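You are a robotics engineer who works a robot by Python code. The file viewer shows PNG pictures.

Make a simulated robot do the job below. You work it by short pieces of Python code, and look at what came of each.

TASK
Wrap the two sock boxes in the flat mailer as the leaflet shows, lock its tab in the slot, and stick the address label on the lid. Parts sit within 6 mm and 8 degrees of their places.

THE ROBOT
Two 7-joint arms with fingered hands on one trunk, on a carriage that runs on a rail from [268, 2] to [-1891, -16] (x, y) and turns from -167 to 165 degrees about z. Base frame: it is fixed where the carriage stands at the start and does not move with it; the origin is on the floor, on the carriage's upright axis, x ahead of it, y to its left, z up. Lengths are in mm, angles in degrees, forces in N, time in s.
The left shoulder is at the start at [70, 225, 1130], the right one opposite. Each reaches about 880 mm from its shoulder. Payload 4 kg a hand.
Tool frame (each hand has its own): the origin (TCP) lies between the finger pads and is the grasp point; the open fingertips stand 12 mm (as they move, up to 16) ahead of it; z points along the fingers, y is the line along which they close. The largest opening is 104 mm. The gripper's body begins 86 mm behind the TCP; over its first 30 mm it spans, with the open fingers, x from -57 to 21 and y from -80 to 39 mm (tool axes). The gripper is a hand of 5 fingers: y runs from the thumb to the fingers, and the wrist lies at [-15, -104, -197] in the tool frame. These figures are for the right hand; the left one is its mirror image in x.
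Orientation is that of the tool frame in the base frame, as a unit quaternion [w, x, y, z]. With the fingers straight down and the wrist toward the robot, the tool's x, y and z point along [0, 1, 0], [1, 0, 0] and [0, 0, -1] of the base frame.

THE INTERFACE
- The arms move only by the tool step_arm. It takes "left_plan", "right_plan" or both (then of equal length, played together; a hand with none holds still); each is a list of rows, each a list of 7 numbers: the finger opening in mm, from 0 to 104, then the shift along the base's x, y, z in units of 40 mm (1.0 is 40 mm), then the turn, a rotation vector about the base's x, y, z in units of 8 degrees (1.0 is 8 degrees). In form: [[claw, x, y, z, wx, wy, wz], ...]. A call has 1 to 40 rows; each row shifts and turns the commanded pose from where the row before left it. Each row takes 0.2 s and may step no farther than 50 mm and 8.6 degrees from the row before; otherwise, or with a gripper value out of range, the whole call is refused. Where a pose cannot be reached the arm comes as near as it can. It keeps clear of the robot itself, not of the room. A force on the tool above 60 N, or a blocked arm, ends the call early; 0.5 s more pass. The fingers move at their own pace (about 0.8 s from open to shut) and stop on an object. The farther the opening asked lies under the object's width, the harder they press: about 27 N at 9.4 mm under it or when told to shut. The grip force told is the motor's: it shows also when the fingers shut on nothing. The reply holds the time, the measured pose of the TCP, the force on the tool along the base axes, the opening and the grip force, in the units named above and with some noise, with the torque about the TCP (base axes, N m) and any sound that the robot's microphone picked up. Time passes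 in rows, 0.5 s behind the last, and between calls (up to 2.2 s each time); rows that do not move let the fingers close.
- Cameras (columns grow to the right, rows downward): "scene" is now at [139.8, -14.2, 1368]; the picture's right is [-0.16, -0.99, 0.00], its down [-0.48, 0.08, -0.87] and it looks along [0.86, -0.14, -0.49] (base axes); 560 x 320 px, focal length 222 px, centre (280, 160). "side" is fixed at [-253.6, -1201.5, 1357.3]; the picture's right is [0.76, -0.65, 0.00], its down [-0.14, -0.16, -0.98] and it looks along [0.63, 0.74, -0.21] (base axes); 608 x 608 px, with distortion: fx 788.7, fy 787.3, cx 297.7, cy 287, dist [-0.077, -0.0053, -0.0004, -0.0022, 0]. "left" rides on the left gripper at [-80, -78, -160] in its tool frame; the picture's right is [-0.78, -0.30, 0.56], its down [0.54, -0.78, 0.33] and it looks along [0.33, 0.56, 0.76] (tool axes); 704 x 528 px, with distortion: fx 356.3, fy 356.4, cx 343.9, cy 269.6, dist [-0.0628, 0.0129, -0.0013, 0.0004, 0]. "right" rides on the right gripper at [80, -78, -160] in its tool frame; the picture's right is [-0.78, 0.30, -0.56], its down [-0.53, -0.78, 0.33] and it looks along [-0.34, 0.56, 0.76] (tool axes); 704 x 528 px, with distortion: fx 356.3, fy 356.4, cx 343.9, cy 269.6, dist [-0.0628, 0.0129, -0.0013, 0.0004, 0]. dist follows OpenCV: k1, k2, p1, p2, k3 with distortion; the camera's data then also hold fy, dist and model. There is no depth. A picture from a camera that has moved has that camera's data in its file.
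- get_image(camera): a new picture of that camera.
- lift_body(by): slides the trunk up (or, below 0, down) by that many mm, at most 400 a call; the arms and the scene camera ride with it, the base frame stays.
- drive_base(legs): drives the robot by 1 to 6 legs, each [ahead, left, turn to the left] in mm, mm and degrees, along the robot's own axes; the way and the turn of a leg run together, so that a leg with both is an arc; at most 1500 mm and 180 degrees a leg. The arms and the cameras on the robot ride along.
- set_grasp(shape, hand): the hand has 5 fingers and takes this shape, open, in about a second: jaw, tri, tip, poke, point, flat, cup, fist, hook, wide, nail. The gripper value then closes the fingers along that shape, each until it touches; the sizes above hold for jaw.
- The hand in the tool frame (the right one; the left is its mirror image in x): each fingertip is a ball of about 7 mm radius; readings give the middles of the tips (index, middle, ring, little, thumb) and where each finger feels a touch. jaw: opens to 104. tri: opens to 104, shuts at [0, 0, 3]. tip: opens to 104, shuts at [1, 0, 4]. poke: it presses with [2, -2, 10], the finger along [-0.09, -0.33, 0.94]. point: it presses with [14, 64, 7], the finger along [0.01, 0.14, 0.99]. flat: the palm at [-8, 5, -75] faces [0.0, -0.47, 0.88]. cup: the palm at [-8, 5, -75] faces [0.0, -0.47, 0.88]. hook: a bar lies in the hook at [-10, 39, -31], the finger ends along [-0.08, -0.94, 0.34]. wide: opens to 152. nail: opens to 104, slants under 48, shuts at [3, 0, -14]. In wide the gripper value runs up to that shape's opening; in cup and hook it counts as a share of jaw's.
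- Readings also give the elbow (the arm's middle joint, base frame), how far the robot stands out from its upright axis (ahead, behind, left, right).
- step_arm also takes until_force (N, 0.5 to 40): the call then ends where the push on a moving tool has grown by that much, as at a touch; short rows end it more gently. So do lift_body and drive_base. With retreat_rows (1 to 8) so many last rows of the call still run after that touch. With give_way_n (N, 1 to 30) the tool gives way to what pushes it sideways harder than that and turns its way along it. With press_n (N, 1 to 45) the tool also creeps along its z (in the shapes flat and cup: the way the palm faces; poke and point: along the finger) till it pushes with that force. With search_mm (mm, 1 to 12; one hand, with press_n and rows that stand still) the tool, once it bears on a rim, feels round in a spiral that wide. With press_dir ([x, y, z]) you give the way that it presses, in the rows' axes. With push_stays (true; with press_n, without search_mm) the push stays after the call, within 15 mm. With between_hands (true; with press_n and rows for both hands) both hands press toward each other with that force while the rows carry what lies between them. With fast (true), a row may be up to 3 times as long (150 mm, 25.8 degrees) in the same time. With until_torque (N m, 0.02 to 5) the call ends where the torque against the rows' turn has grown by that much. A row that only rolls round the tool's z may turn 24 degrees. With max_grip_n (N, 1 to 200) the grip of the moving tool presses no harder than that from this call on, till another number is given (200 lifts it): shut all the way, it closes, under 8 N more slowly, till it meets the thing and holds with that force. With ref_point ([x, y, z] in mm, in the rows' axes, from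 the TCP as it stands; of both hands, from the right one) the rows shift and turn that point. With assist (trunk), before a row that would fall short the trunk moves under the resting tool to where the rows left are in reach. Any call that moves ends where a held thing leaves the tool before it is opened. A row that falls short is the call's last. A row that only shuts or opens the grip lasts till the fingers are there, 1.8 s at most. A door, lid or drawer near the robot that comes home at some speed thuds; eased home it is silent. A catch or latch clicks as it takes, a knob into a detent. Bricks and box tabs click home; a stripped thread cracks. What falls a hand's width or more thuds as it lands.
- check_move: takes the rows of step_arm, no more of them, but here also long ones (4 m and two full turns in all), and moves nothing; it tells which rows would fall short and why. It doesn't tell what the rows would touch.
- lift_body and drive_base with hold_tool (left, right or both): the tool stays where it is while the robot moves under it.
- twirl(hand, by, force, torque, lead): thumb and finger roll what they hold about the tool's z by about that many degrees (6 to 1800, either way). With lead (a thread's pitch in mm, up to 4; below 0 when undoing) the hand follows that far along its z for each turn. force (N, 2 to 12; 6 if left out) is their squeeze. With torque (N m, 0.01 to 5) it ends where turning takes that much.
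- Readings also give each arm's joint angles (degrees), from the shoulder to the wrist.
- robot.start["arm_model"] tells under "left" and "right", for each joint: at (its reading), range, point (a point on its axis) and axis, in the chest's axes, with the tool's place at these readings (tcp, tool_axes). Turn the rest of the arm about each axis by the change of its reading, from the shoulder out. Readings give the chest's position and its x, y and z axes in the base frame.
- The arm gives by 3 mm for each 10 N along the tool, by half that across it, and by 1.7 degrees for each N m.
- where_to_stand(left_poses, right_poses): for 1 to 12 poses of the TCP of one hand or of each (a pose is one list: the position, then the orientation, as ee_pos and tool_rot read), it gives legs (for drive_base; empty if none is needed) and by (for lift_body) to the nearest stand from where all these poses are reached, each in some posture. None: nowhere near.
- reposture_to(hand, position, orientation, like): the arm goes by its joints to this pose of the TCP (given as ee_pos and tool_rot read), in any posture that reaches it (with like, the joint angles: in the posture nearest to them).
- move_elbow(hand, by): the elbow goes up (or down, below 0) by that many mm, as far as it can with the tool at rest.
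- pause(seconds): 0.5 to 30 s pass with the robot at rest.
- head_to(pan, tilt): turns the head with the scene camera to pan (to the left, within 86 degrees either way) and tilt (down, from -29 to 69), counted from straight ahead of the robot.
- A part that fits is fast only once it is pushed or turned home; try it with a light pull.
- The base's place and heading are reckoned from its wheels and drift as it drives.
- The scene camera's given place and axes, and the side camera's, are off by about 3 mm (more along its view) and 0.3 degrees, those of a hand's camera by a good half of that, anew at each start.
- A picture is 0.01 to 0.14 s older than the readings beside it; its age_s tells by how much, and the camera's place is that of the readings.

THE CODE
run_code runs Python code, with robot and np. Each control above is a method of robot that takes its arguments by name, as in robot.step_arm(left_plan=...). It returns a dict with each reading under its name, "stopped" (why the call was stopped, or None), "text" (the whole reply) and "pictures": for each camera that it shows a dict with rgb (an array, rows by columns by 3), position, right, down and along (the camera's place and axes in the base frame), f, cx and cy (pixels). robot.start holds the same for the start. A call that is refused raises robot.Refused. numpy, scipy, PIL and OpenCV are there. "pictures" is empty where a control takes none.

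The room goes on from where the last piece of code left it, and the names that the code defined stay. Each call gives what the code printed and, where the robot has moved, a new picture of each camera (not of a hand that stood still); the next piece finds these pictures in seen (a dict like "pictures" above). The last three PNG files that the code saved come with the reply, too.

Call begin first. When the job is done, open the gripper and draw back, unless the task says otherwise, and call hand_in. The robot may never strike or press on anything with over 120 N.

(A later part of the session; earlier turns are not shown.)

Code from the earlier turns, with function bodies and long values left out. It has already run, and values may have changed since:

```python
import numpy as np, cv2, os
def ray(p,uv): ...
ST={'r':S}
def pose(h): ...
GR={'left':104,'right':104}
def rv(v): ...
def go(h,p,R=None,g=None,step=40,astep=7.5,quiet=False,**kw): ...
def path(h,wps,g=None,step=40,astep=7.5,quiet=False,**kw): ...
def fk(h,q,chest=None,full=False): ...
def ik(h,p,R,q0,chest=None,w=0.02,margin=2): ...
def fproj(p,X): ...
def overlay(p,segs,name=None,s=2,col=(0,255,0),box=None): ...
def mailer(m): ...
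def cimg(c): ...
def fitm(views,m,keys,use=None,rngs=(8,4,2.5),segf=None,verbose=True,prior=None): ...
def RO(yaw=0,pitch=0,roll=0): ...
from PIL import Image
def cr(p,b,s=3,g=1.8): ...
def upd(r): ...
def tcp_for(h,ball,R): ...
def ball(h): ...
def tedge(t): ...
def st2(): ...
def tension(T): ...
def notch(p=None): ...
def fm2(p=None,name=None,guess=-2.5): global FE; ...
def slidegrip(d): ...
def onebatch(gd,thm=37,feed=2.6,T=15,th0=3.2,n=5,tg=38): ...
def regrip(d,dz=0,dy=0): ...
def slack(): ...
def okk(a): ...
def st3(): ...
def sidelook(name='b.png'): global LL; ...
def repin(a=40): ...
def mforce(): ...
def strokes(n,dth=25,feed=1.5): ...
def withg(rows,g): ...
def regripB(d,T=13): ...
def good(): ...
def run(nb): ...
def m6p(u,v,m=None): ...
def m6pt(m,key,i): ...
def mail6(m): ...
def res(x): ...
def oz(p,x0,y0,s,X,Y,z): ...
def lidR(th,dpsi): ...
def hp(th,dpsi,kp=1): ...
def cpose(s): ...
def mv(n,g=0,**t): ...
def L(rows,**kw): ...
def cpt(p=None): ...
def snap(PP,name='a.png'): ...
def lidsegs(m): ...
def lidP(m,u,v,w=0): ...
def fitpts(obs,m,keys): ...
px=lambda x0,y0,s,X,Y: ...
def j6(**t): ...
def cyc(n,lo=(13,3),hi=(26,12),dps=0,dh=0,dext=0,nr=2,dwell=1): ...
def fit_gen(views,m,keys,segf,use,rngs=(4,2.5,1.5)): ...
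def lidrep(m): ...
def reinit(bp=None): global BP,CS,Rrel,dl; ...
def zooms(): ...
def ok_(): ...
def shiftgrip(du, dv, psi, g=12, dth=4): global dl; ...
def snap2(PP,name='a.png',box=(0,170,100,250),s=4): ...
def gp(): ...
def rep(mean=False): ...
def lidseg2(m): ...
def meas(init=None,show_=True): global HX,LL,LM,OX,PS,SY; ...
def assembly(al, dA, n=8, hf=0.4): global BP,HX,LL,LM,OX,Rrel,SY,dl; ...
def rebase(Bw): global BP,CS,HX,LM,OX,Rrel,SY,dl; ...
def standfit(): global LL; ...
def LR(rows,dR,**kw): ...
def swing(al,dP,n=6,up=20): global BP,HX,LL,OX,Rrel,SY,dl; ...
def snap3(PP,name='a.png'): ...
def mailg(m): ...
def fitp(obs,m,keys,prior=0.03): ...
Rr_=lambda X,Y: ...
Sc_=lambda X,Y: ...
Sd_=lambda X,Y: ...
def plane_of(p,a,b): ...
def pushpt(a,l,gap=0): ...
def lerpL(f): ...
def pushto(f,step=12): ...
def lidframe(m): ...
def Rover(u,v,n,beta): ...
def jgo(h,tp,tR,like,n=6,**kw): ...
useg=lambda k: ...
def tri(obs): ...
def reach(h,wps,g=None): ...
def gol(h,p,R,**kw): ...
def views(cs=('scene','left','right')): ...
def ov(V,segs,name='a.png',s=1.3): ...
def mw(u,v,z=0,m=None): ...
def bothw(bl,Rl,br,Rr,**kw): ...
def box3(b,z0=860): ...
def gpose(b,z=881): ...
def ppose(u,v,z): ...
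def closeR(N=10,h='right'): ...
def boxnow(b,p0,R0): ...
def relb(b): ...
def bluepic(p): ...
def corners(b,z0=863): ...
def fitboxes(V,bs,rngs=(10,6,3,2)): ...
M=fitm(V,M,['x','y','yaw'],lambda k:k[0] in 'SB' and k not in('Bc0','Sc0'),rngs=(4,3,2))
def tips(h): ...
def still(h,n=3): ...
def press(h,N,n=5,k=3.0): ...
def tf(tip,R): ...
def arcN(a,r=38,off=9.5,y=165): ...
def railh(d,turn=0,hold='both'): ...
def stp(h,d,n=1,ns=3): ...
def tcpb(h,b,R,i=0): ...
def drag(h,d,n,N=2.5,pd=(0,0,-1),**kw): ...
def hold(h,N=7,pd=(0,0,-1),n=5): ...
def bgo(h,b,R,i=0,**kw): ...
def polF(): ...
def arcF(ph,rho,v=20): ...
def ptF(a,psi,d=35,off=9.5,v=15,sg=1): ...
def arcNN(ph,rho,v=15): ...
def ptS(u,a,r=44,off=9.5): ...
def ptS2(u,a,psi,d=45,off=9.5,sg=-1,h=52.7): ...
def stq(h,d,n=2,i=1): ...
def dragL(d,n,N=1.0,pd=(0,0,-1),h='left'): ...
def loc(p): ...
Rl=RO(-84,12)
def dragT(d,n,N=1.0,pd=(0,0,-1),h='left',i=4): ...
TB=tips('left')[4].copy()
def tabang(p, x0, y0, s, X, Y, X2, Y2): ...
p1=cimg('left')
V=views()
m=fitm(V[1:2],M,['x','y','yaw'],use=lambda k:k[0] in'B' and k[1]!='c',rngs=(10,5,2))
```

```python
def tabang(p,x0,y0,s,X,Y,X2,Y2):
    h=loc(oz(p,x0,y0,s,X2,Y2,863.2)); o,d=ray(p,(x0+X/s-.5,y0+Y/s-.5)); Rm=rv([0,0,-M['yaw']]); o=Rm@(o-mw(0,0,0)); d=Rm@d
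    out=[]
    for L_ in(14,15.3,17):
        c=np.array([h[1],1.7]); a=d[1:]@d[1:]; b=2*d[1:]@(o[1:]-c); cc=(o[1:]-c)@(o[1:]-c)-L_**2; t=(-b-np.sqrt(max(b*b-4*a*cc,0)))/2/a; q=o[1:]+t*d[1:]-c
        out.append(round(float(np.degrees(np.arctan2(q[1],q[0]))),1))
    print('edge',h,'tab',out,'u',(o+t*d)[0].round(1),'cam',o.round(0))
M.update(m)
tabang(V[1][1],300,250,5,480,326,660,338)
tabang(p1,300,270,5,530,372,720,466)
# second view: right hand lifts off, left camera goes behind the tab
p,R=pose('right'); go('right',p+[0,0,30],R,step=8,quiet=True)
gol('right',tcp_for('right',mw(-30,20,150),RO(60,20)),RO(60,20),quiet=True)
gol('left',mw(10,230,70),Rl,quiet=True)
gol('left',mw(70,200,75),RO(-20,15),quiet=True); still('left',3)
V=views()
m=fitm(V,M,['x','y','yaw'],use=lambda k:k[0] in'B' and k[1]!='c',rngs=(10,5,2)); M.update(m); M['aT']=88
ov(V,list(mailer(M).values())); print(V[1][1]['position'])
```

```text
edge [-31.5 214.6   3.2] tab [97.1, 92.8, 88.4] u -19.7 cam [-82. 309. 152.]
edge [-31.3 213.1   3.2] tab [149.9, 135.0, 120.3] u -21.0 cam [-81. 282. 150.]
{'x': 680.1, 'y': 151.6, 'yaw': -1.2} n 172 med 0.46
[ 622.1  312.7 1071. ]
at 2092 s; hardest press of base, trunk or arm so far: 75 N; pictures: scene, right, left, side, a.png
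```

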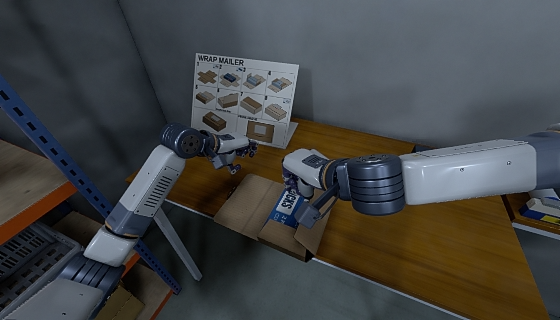

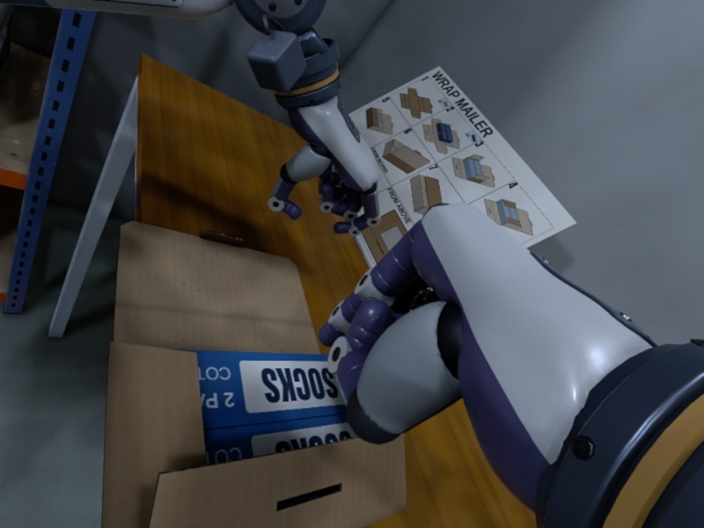

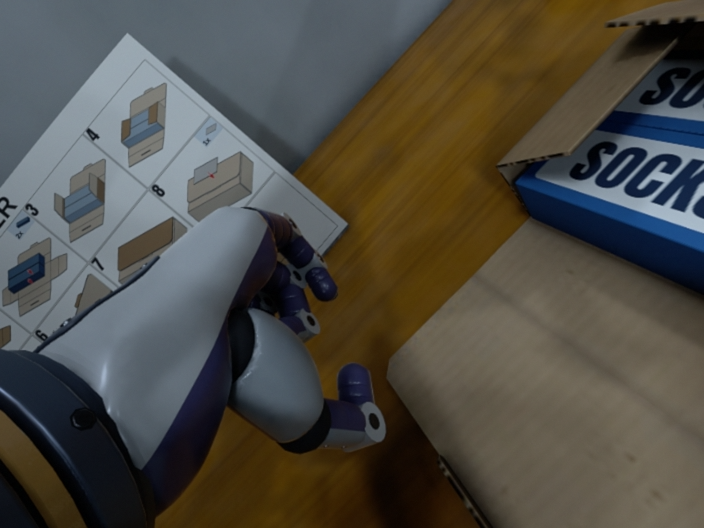

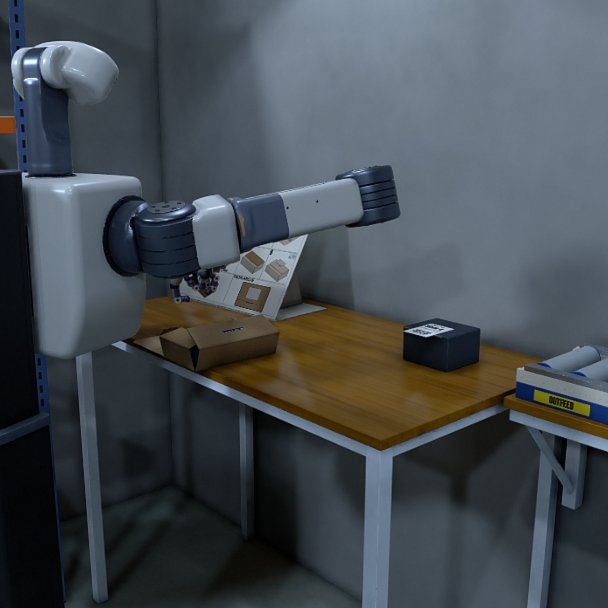

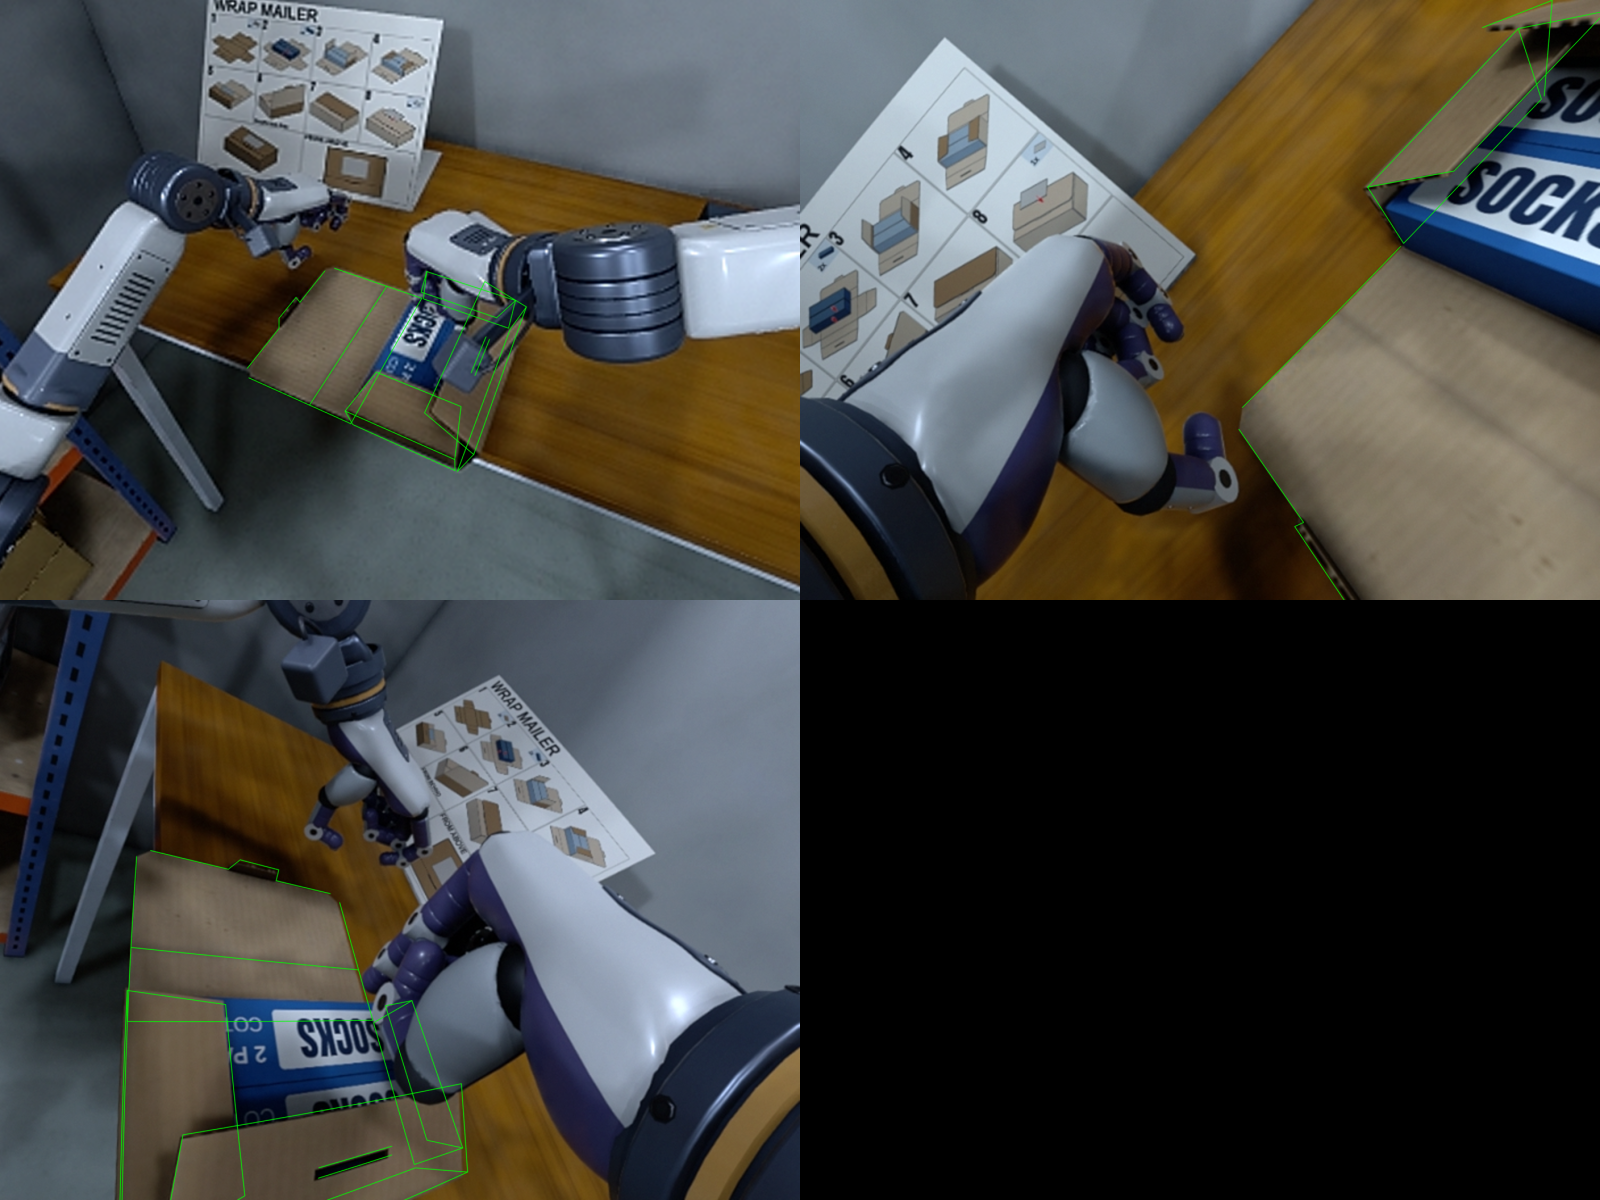

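```python
p,R=pose('left'); gol('left',p+[-65,56,-20],R,quiet=True); still('left',3)
pl=cimg('left'); m=fitm([('left',pl)],M,['x','y','yaw'],use=lambda k:k[0] in'B' and k[1]!='c',rngs=(6,3,2))
print(loc(pl['position']))
c=fproj(pl,[mw(0,215,8,m)])[0].astype(int); print(c)
bx=(c[0]-60,max(c[1]-60,0),c[0]+60,min(c[1]+60,528))
Image.fromarray(np.hstack([cr(pl,bx,8,1.8),overlay(pl,list(mailer({**m,'aT':90}).values()),s=8,box=bx)])).save('b.png')
```

```text
{'x': 678.6, 'y': 151.5, 'yaw': -1.3} n 54 med 0.04
[-128.2  213.8  190.5]
[448 331]
at 2094 s; hardest press of base, trunk or arm so far: 75 N; pictures: scene, left, side, b.png
```

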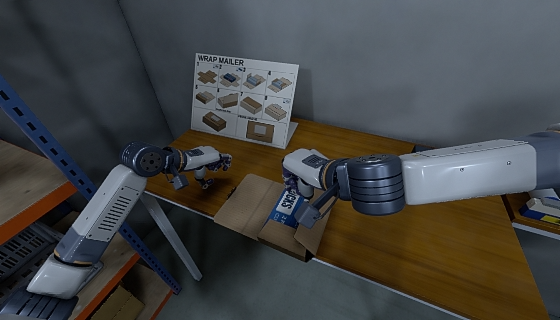

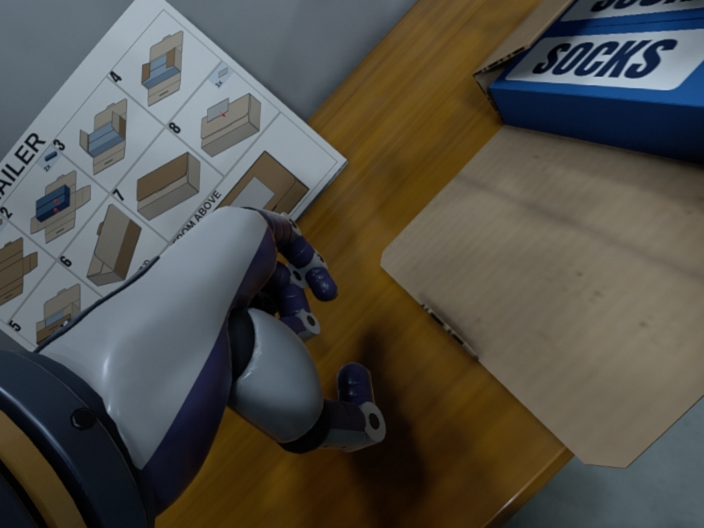

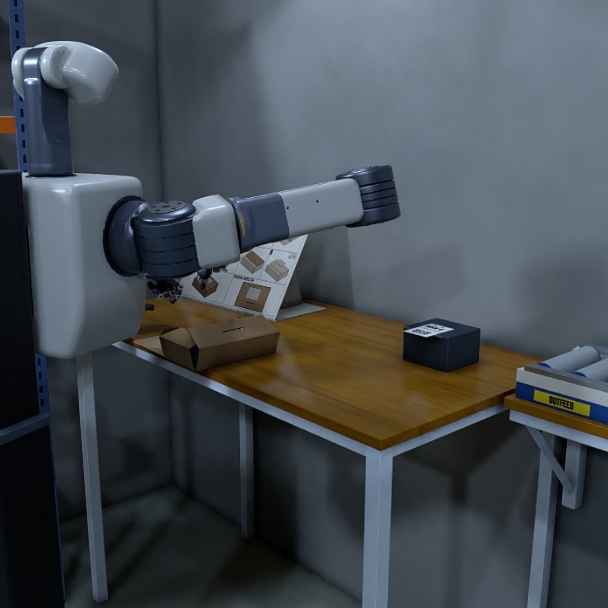

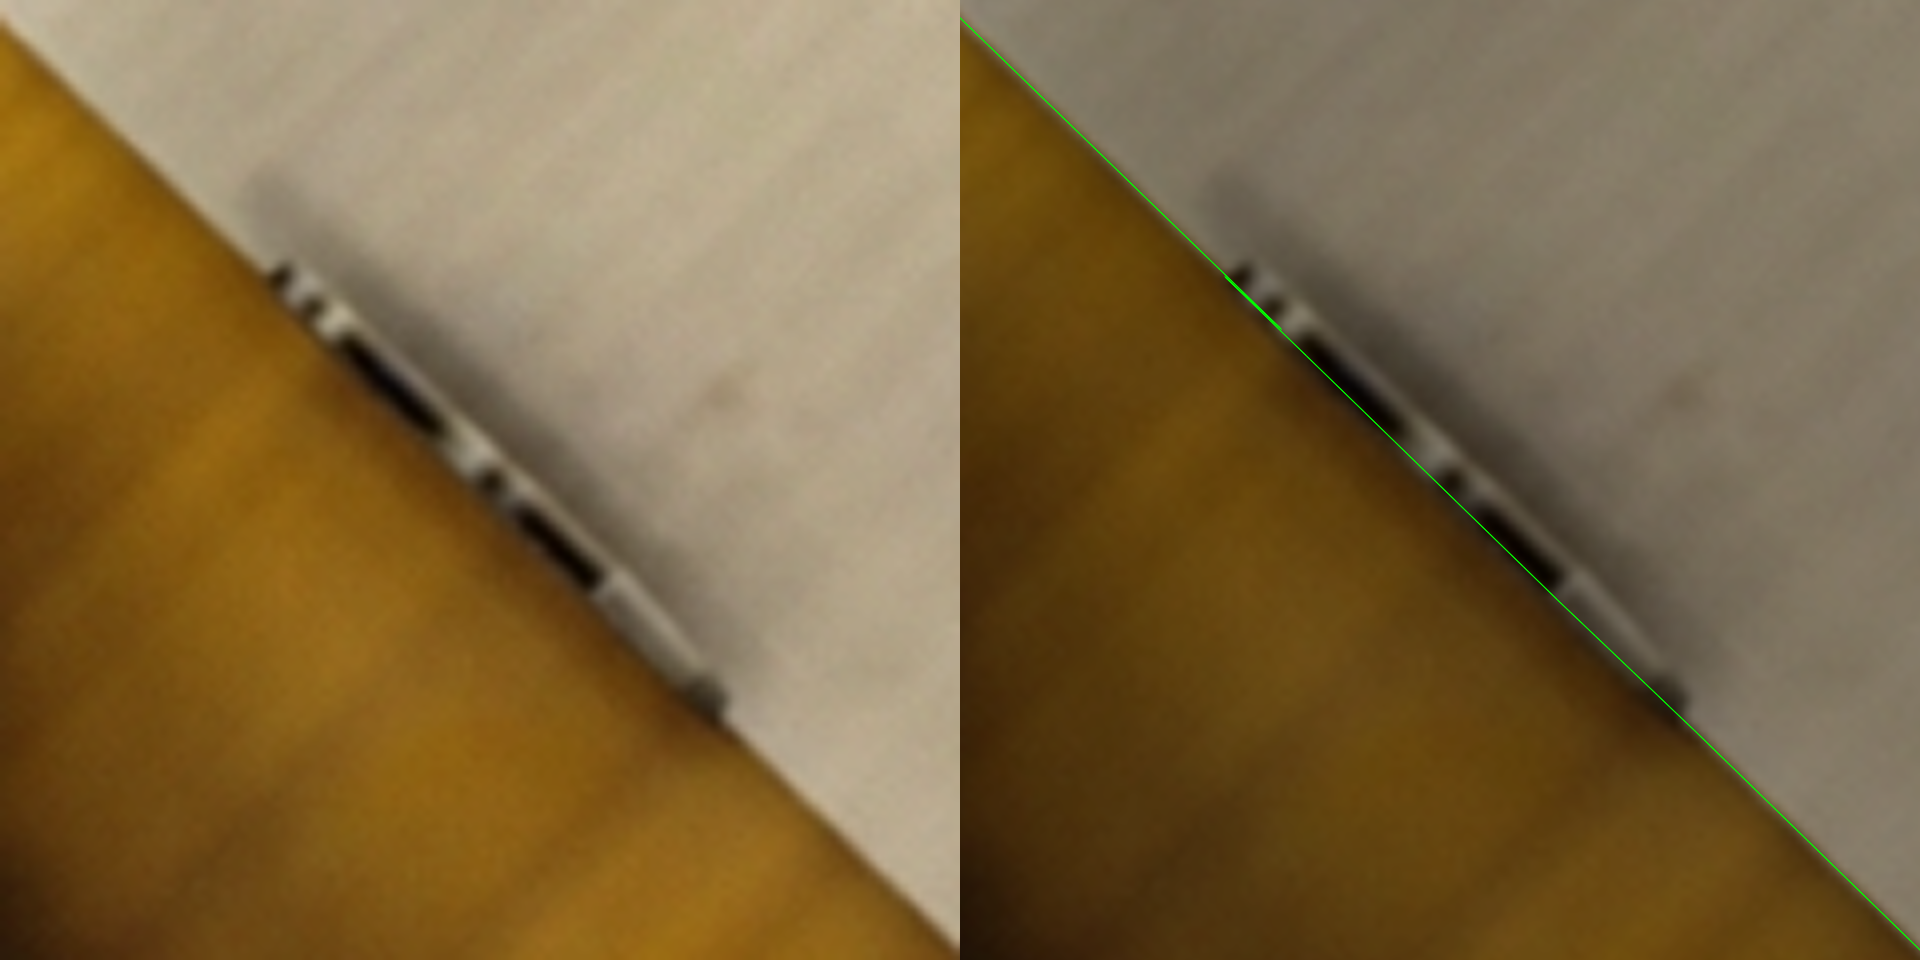

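```python
M['aT']=89
gol('left',mw(-20,230,150),RO(-35,25),quiet=True,g=46)
Rr=RO(65,28)
gol('right',tcp_for('right',mw(45,-70,130),Rr),Rr,quiet=True)
railh(-60,-5)
r=upd(robot.set_grasp(shape='flat',hand='left')); GR['left']=104; still('left',4); print(ST['r']['left_fingertips'])
V=views()
m=fitm(V,M,['x','y','yaw'],use=lambda k:k[0] in'B' and k[1]!='c',rngs=(10,5,2.5))
m=fitm(V,m,['aS','aS2','aN','aN2','aF','aF2'],use=lambda k:k[0] in'SsNF' and k[1]!='c',rngs=(6,4,2)); M.update(m)
ov(V,list(mailer(m).values())); print(ST['r']['right_joint angles'],ST['r']['right_elbow'])
```

```text
None [157.8, 0.3, 15.4] [159.6, 1.5, 1185.2] [31.9, 41.7, -9.3, 102.1, 81.0, -69.1, -28.7] [102.0, 51.4, -117.5, 113.9, 31.0, -11.7, 63.2]
[[-11.2, 96.7, -24.7], [9.9, 106.2, -19.5], [32.9, 98.3, -23.6], [55.0, 75.1, -35.6], [-40.0, 55.7, -46.7]]
{'x': 680.6, 'y': 151.1, 'yaw': -1.4} n 200 med 0.48
{'aS': 74.8, 'aS2': 79.3, 'aN': 76.2, 'aN2': 85.1, 'aF': 84.3, 'aF2': 78.2} n 353 med 0.53
[102.0, 51.4, -117.4, 113.9, 31.0, -11.7, 63.2] [567.5, -385.5, 1219.6]
at 2100 s; hardest press of base, trunk or arm so far: 75 N; pictures: scene, right, left, side, a.png
```

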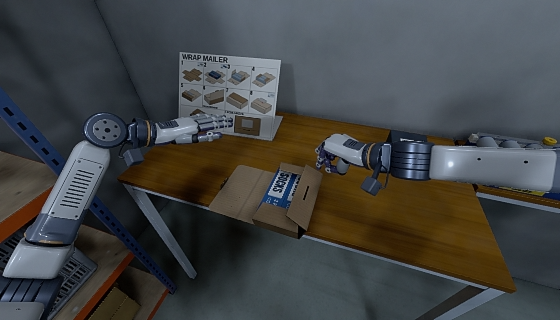

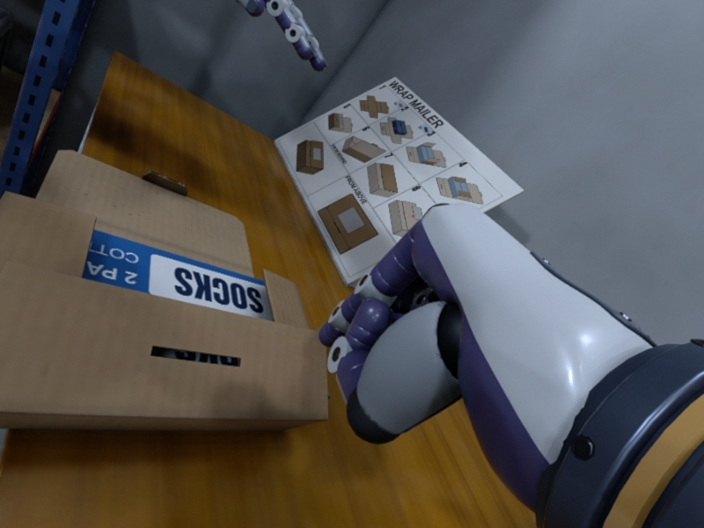

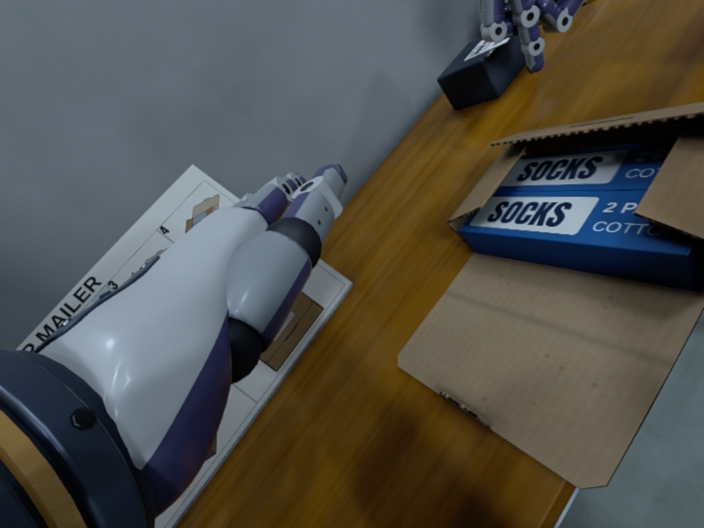

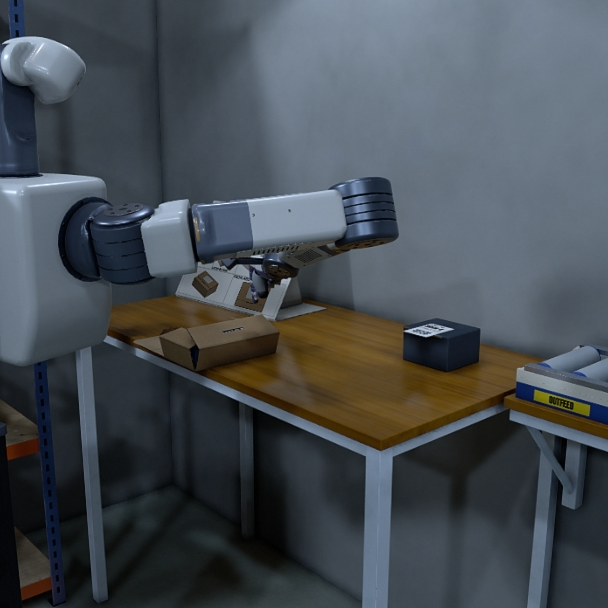

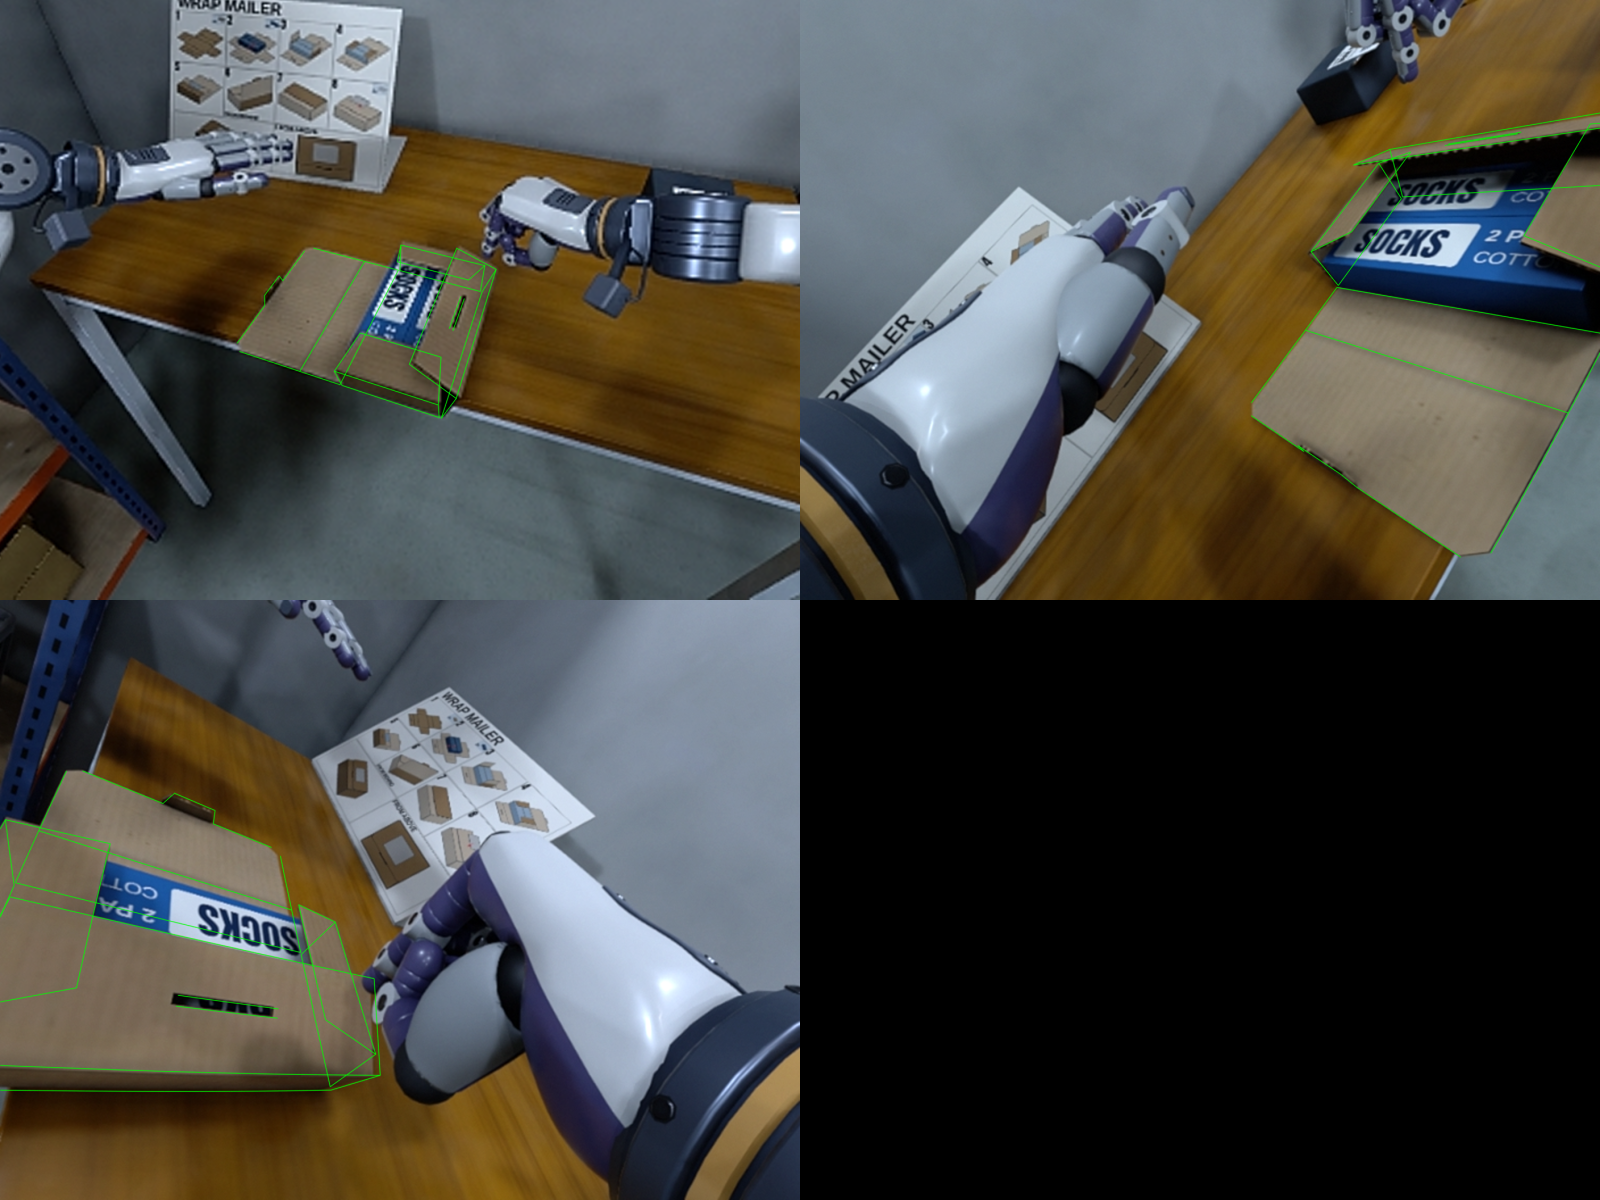

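```python
Rr=RO(68,33)
def bq(h,b,R,i=0,**kw):
    r=gol(h,tcpb(h,b,R,i),R,quiet=True,**kw); F=still(h,3); print('  ',r['stopped'],F,loc(tips(h)[i]),ST['r'].get(h+'_touch')); return F
bq('right',ptS2(42,75,154,d=16,off=26),Rr)
for a,psi in((75,158),(80,168),(85,175),(90,180)):
    F=bq('right',ptS2(42,a,psi,d=16,off=8),Rr,step=3)
    if F[2]>16: break
V=views()
m=fitm(V,{**M,'aS':89,'aS2':90,'aN':82,'aN2':95,'aF':87,'aF2':90},['aS','aS2','aN','aN2','aF','aF2'],use=lambda k:k[0] in'SsNF' and k[1]!='c',rngs=(8,4,2))
ov(V,list(mailer(m).values()))
```

```text
None [-0.2 -0.   0.2] [ 41.6 -74.7  84. ] [[3.9, 4.7, 10.4], None, None, None, None]
   None [-0.3 -0.7  1.8] [ 41.9 -64.1  69.3] [[4.4, 6.2, 10.8], None, None, None, None]
   None [ 0.1 -1.3  3.7] [ 42.3 -60.8  63.8] [[5.5, 3.7, 10.2], None, None, None, None]
   None [ 0.5 -0.6  2.3] [ 43.  -50.8  64.8] [[4.5, 4.6, 10.6], None, None, None, None]
   None [ 0.9 -0.9  3.7] [ 41.6 -49.5  61.3] [[2.2, -3.7, 7.8], None, None, None, None]
{'aS': 85.2, 'aS2': 89.9, 'aN': 77.8, 'aN2': 96.3, 'aF': 85.1, 'aF2': 90.3} n 355 med 0.47
at 2111 s; hardest press of base, trunk or arm so far: 75 N; pictures: scene, right, side, a.png
```

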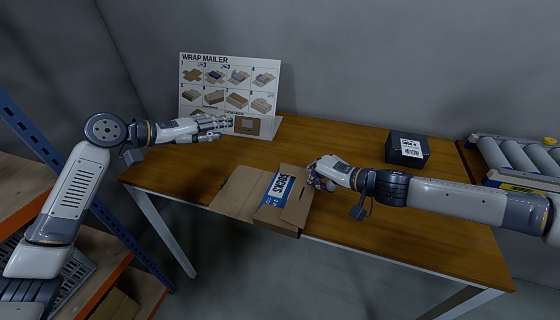

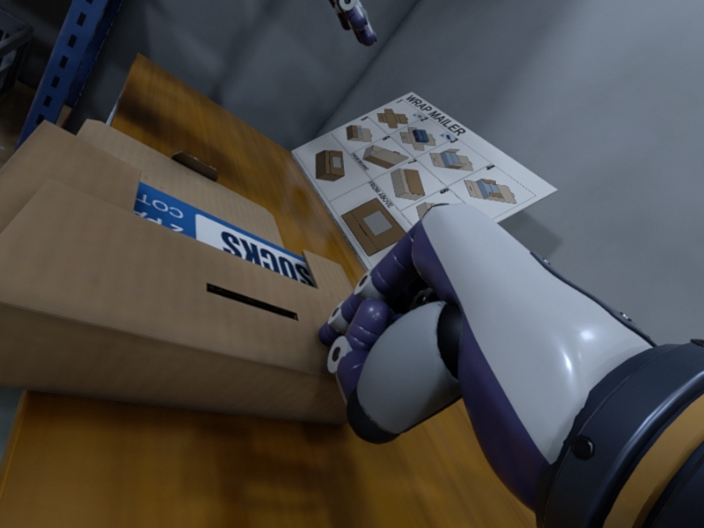

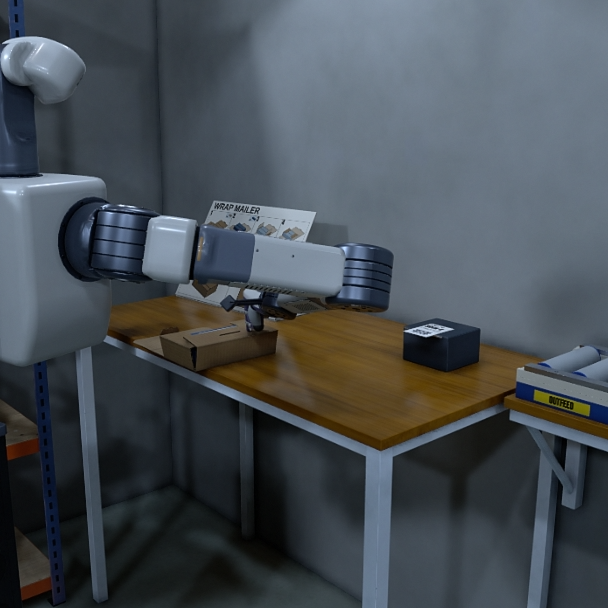

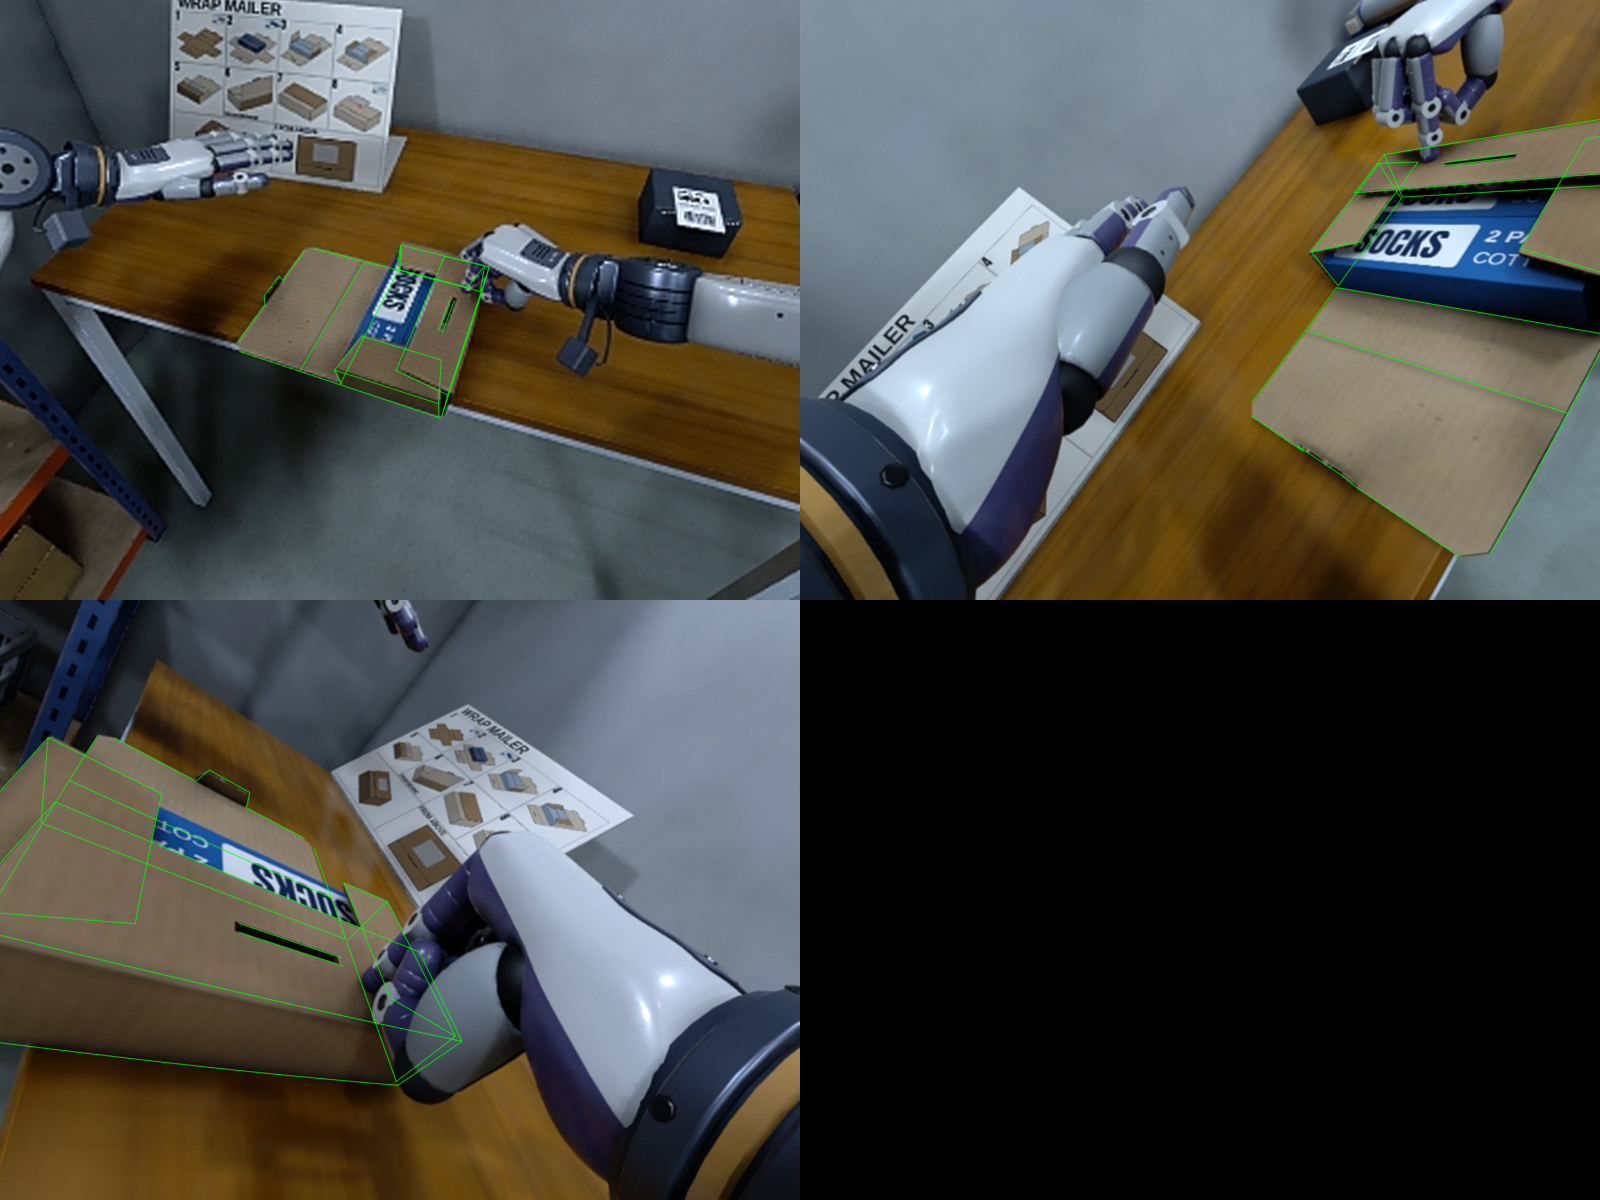

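```python
bq('right',ptS2(42,77,154,d=20,off=24),Rr,step=5)
bq('right',ptS2(10,75,154,d=47,off=22),Rr,step=10)
for a,psi in((78,163),(84,174),(88,180)):
    F=bq('right',ptS2(10,a,psi,d=47,off=8),Rr,step=4)
hold('right',11,n=8); print(loc(ball('right')))
MTL=np.array(ST['r']['left_fingertips'][1])
def tl(tip,R): return np.array(tip,float)-R@MTL
RFl=RO(-27,28); yB=M['y']+150
w=[(tl((590,yB+40,960),RO(-35,25)),RO(-35,25)),(tl((550,yB+10,885),RFl),RFl),(tl((552,yB,838),RFl),RFl),(tl((593,yB,838),RFl),RFl)]
q=ST['r']['left_joint angles']
for b,R in w:
    q,e,a=ik('left',b,R,q); pts=fk('left',q,full=True)[2]; print(b.round(0),q.round(0),round(e,1),'elbow',pts[3].round(0),'wr',pts[6].round(0))
print(reach('left',w))
```

```text
None [ 0.3 -0.1  0.3] [ 41.6 -69.9  81.7] [[2.2, -3.7, 7.8], None, None, None, None]
   None [ 0.  -0.2  0. ] [  8.6 -40.8  94.6] [[2.2, -3.7, 7.8], None, None, None, None]
   None [ 0.1 -0.1  1.1] [ 10.9 -34.5  75.4] [[5.2, 2.3, 9.9], None, None, None, None]
   None [ 0.1 -1.   1.5] [ 10.3 -20.   66.2] [[1.8, -0.3, 9.1], None, None, None, None]
   None [ 0.  -1.2  2.2] [ 10.6 -19.9  64.6] [[0.9, 0.5, 8.9], None, None, None, None]
  hold right None [0.4, -1.2, 9.3] [691.  133.4 918.7]
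[ 10.8 -17.4  58.7]
[512. 383. 897.] [-10.  36.  18. 119.  85. -68. -45.] 0.0 elbow [ 85. 427. 915.] wr [ 415.  470. 1006.]
[470. 341. 818.] [-26.  23.  18. 123.  78. -56. -55.] 0.0 elbow [ 12. 335. 898.] wr [357. 415. 920.]
[472. 331. 771.] [-26.  19.  15. 117.  78. -53. -63.] 0.0 elbow [ 14. 316. 891.] wr [359. 405. 873.]
[513. 331. 771.] [-19.  19.  11. 113.  74. -54. -60.] 0.0 elbow [ 52. 325. 877.] wr [400. 405. 873.]
True
at 2124 s; hardest press of base, trunk or arm so far: 75 N; pictures: scene, right, side
```

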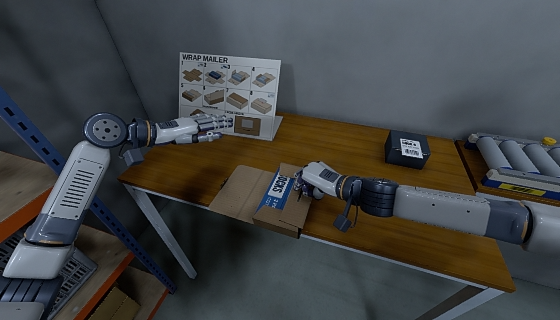

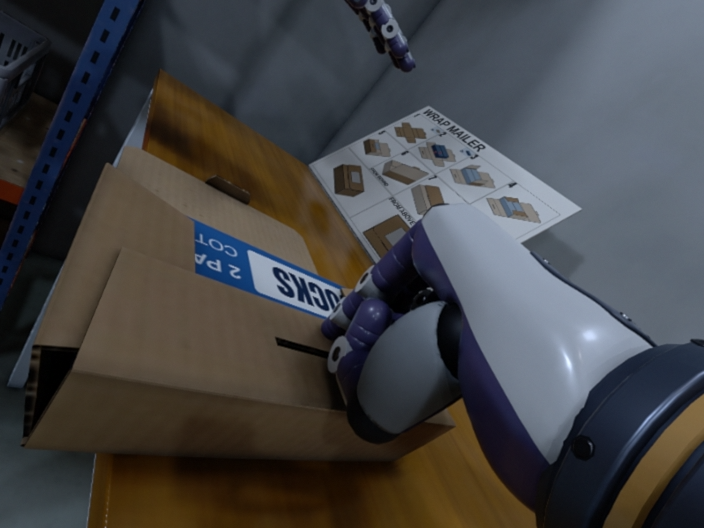

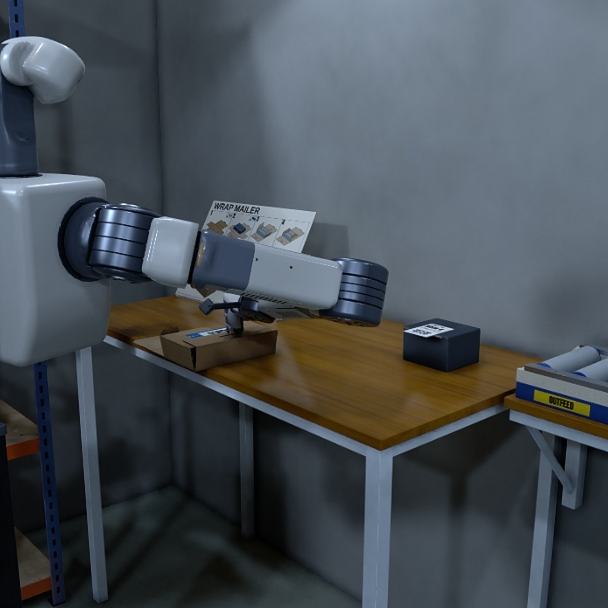

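```python
path('left',w,step=25); print(still('left',3),tips('left'),ST['r']['left_joint angles'],ST['r']['left_elbow'])
for z in(860,878,896):
    F=bgo('left',(595,yB-(z-860)*0.12,z),RFl,i=1,step=5)
def ptB(u,a,r=100,off=9.5):
    t=np.radians(a); return mw(u,M['W']/2+r*np.cos(t)+off*np.sin(t),2+r*np.sin(t)-off*np.cos(t))
wl=[(ptB(-80,36,98),RO(-40,28)),(ptB(-66,45,105),RO(-52,27)),(ptB(-48,54,112),RO(-62,26)),(ptB(-30,64,120),RO(-70,25)),(ptB(-15,80,125),RO(-76,24)),(ptB(-15,97,125),RO(-76,24))]
q=ST['r']['left_joint angles']
for b,R in wl:
    q,e,a=ik('left',tl(b,R),R,q); pts=fk('left',q,full=True)[2]; print(b.round(0),q.round(0),round(e,1),'elbow',pts[3].round(0),'wr',pts[5].round(0),pts[6].round(0),'cam',(tl(b,R)+R@[-80,-78,-160]).round(0))
print(reach('left',[(tl(b,R),R) for b,R in wl]),ST['r']['right_wrist_force'])
```

```text
t=2128.2 stopped=None
  left p=[513.5, 330.8, 770.8] q=[0.205, 0.829, 0.505, 0.126] F=[-1.4, -0.6, -2.4] T=[0.03, 0.03, 0.0] gap=0.2 gf=0.0
  left_touch: [None, [14.4, 112.6, -19.2], [36.5, 102.2, -25.7], None, None]
  right_touch: [[1.8, 0.8, 6.6], None, None, None, None]
[-1.8 -0.4 -1.9] [[573.4 286.7 836. ]
 [593.2 302.  835.3]
 [594.  325.6 834.2]
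 [581.9 357.1 836.4]
 [518.8 282.5 836.4]] [-20.0, 27.4, 5.5, 113.1, 76.9, -45.7, -56.9] [42.4, 368.6, 894.9]
   None [-1.6  0.2 -0.2] [595.8 301.4 860.9] [None, [9.8, 99.0, -43.7], [34.1, 98.6, -20.2], None, None]
   None [-0.9  0.9 -2.8] [596.1 297.7 882.8] [[-16.1, 104.0, -23.9], [6.7, 98.8, -39.8], None, None, None]
   None [-1.   0.7 -3.7] [595.  296.5 893.3] [[-10.9, 103.2, -23.5], None, None, None, None]
[604. 302. 912.] [ -9.  35.   8. 112.  87. -61. -56.] 0.0 elbow [ 92. 420. 908.] wr [401. 479. 970.] [439. 447. 947.] cam [371. 380. 949.]
[618. 297. 930.] [  5.  37.   2. 102.  94. -73. -62.] 0.0 elbow [151. 448. 919.] wr [457. 512. 992.] [487. 473. 968.] cam [407. 422. 971.]
[636. 289. 947.] [ 18.  37.  -4.  92.  97. -83. -66.] 0.0 elbow [213. 459. 932.] wr [ 515.  528. 1014.] [538. 485. 989.] cam [450. 448. 993.]
[654. 277. 966.] [ 30.  34. -10.  84.  97. -91. -69.] 0.0 elbow [267. 460. 949.] wr [ 567.  528. 1038.] [ 584.  483. 1012.] cam [ 492.  459. 1015.]
[668. 246. 983.] [ 37.  30. -15.  80.  96. -95. -69.] 0.0 elbow [308. 451. 962.] wr [ 609.  504. 1060.] [ 620.  458. 1033.] cam [ 526.  443. 1037.]
[667. 209. 987.] [ 36.  29. -16.  85.  95. -92. -65.] 0.0 elbow [308. 440. 953.] wr [ 608.  468. 1064.] [ 619.  421. 1037.] cam [ 525.  406. 1041.]
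True [0.7, -0.8, 11.1]
at 2137 s; hardest press of base, trunk or arm so far: 75 N; pictures: scene, left, side
```

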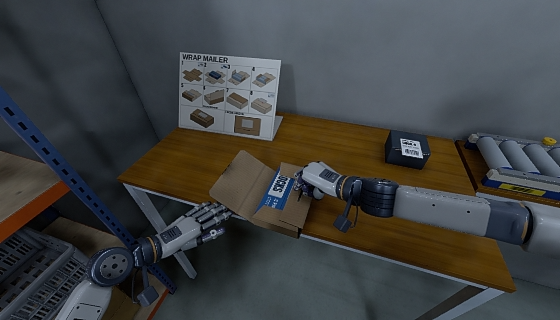

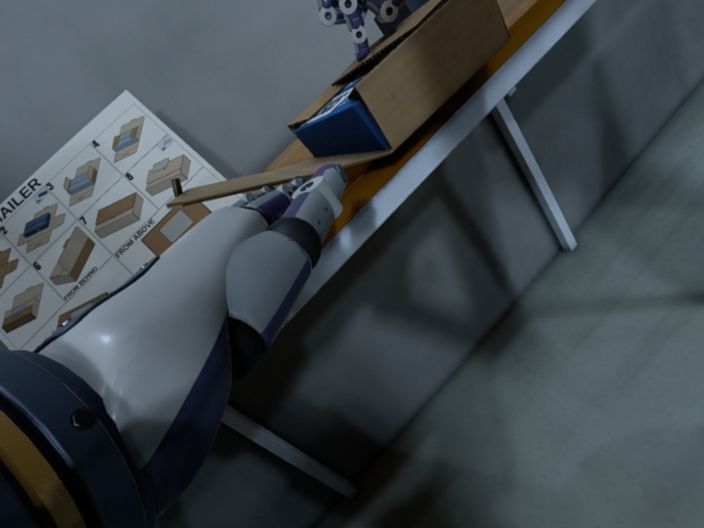

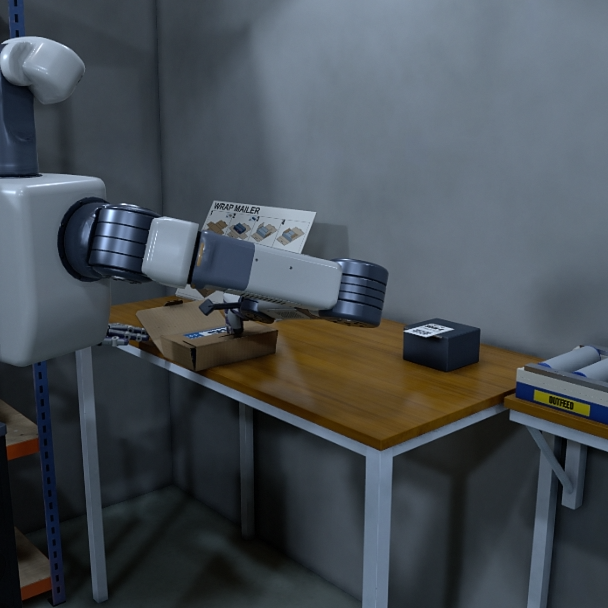

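```python
for b,R in wl[:5]:
    F=bq('left',b,R,i=1,step=6,astep=4)
    if np.linalg.norm(F)>7: break
V=views()
m=fitm(V,{**M,'aS':88,'aS2':94},['x','y','yaw','aS'],use=lambda k:k[0] in'Ss' and k[1]!='c' or k=='Sc0',rngs=(10,5,2))
m=fitm(V,{**m,'aB':73,'aB2':13},['aB','aB2'],use=lambda k:k[0] in'B' and k[1]!='c',rngs=(10,5,2))
ov(V,list(mailer(m).values())); print(ST['r']['left_joint angles'],ST['r']['left_elbow'],ST['r']['right_wrist_force'])
```

```text
None [-1.8 -0.2 -2.3] [-78.6 152.7  52. ] [[-9.4, 101.9, -22.7], [7.2, 109.4, -26.4], None, None, None]
   None [-1.5  0.7 -3.7] [-68.  142.4  66.8] [[-7.3, 103.0, -27.4], [5.5, 115.6, -18.7], None, None, None]
   None [ 0.2  1.9 -0.7] [-49.  135.5  98.3] [[-15.7, 103.7, -22.7], [4.5, 118.6, -26.2], None, None, None]
   None [ 0.1  1.1 -0.7] [-28.  128.2  98.2] [[-16.8, 107.6, -30.2], None, None, None, None]
   None [-0.   1.6 -0.8] [-14.3  93.7 119.9] [None, [6.5, 114.5, -18.0], None, None, None]
{'x': 680.8, 'y': 154.6, 'yaw': -4.1, 'aS': 89.9} n 139 med 0.59
{'aB': 71.1, 'aB2': 21.3} n 61 med 0.53
[37.8, 32.5, -17.7, 79.8, 98.6, -92.6, -69.3] [304.9, 458.3, 968.6] [0.4, -1.4, 10.3]
at 2153 s; hardest press of base, trunk or arm so far: 75 N; pictures: scene, left, side, a.png
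```

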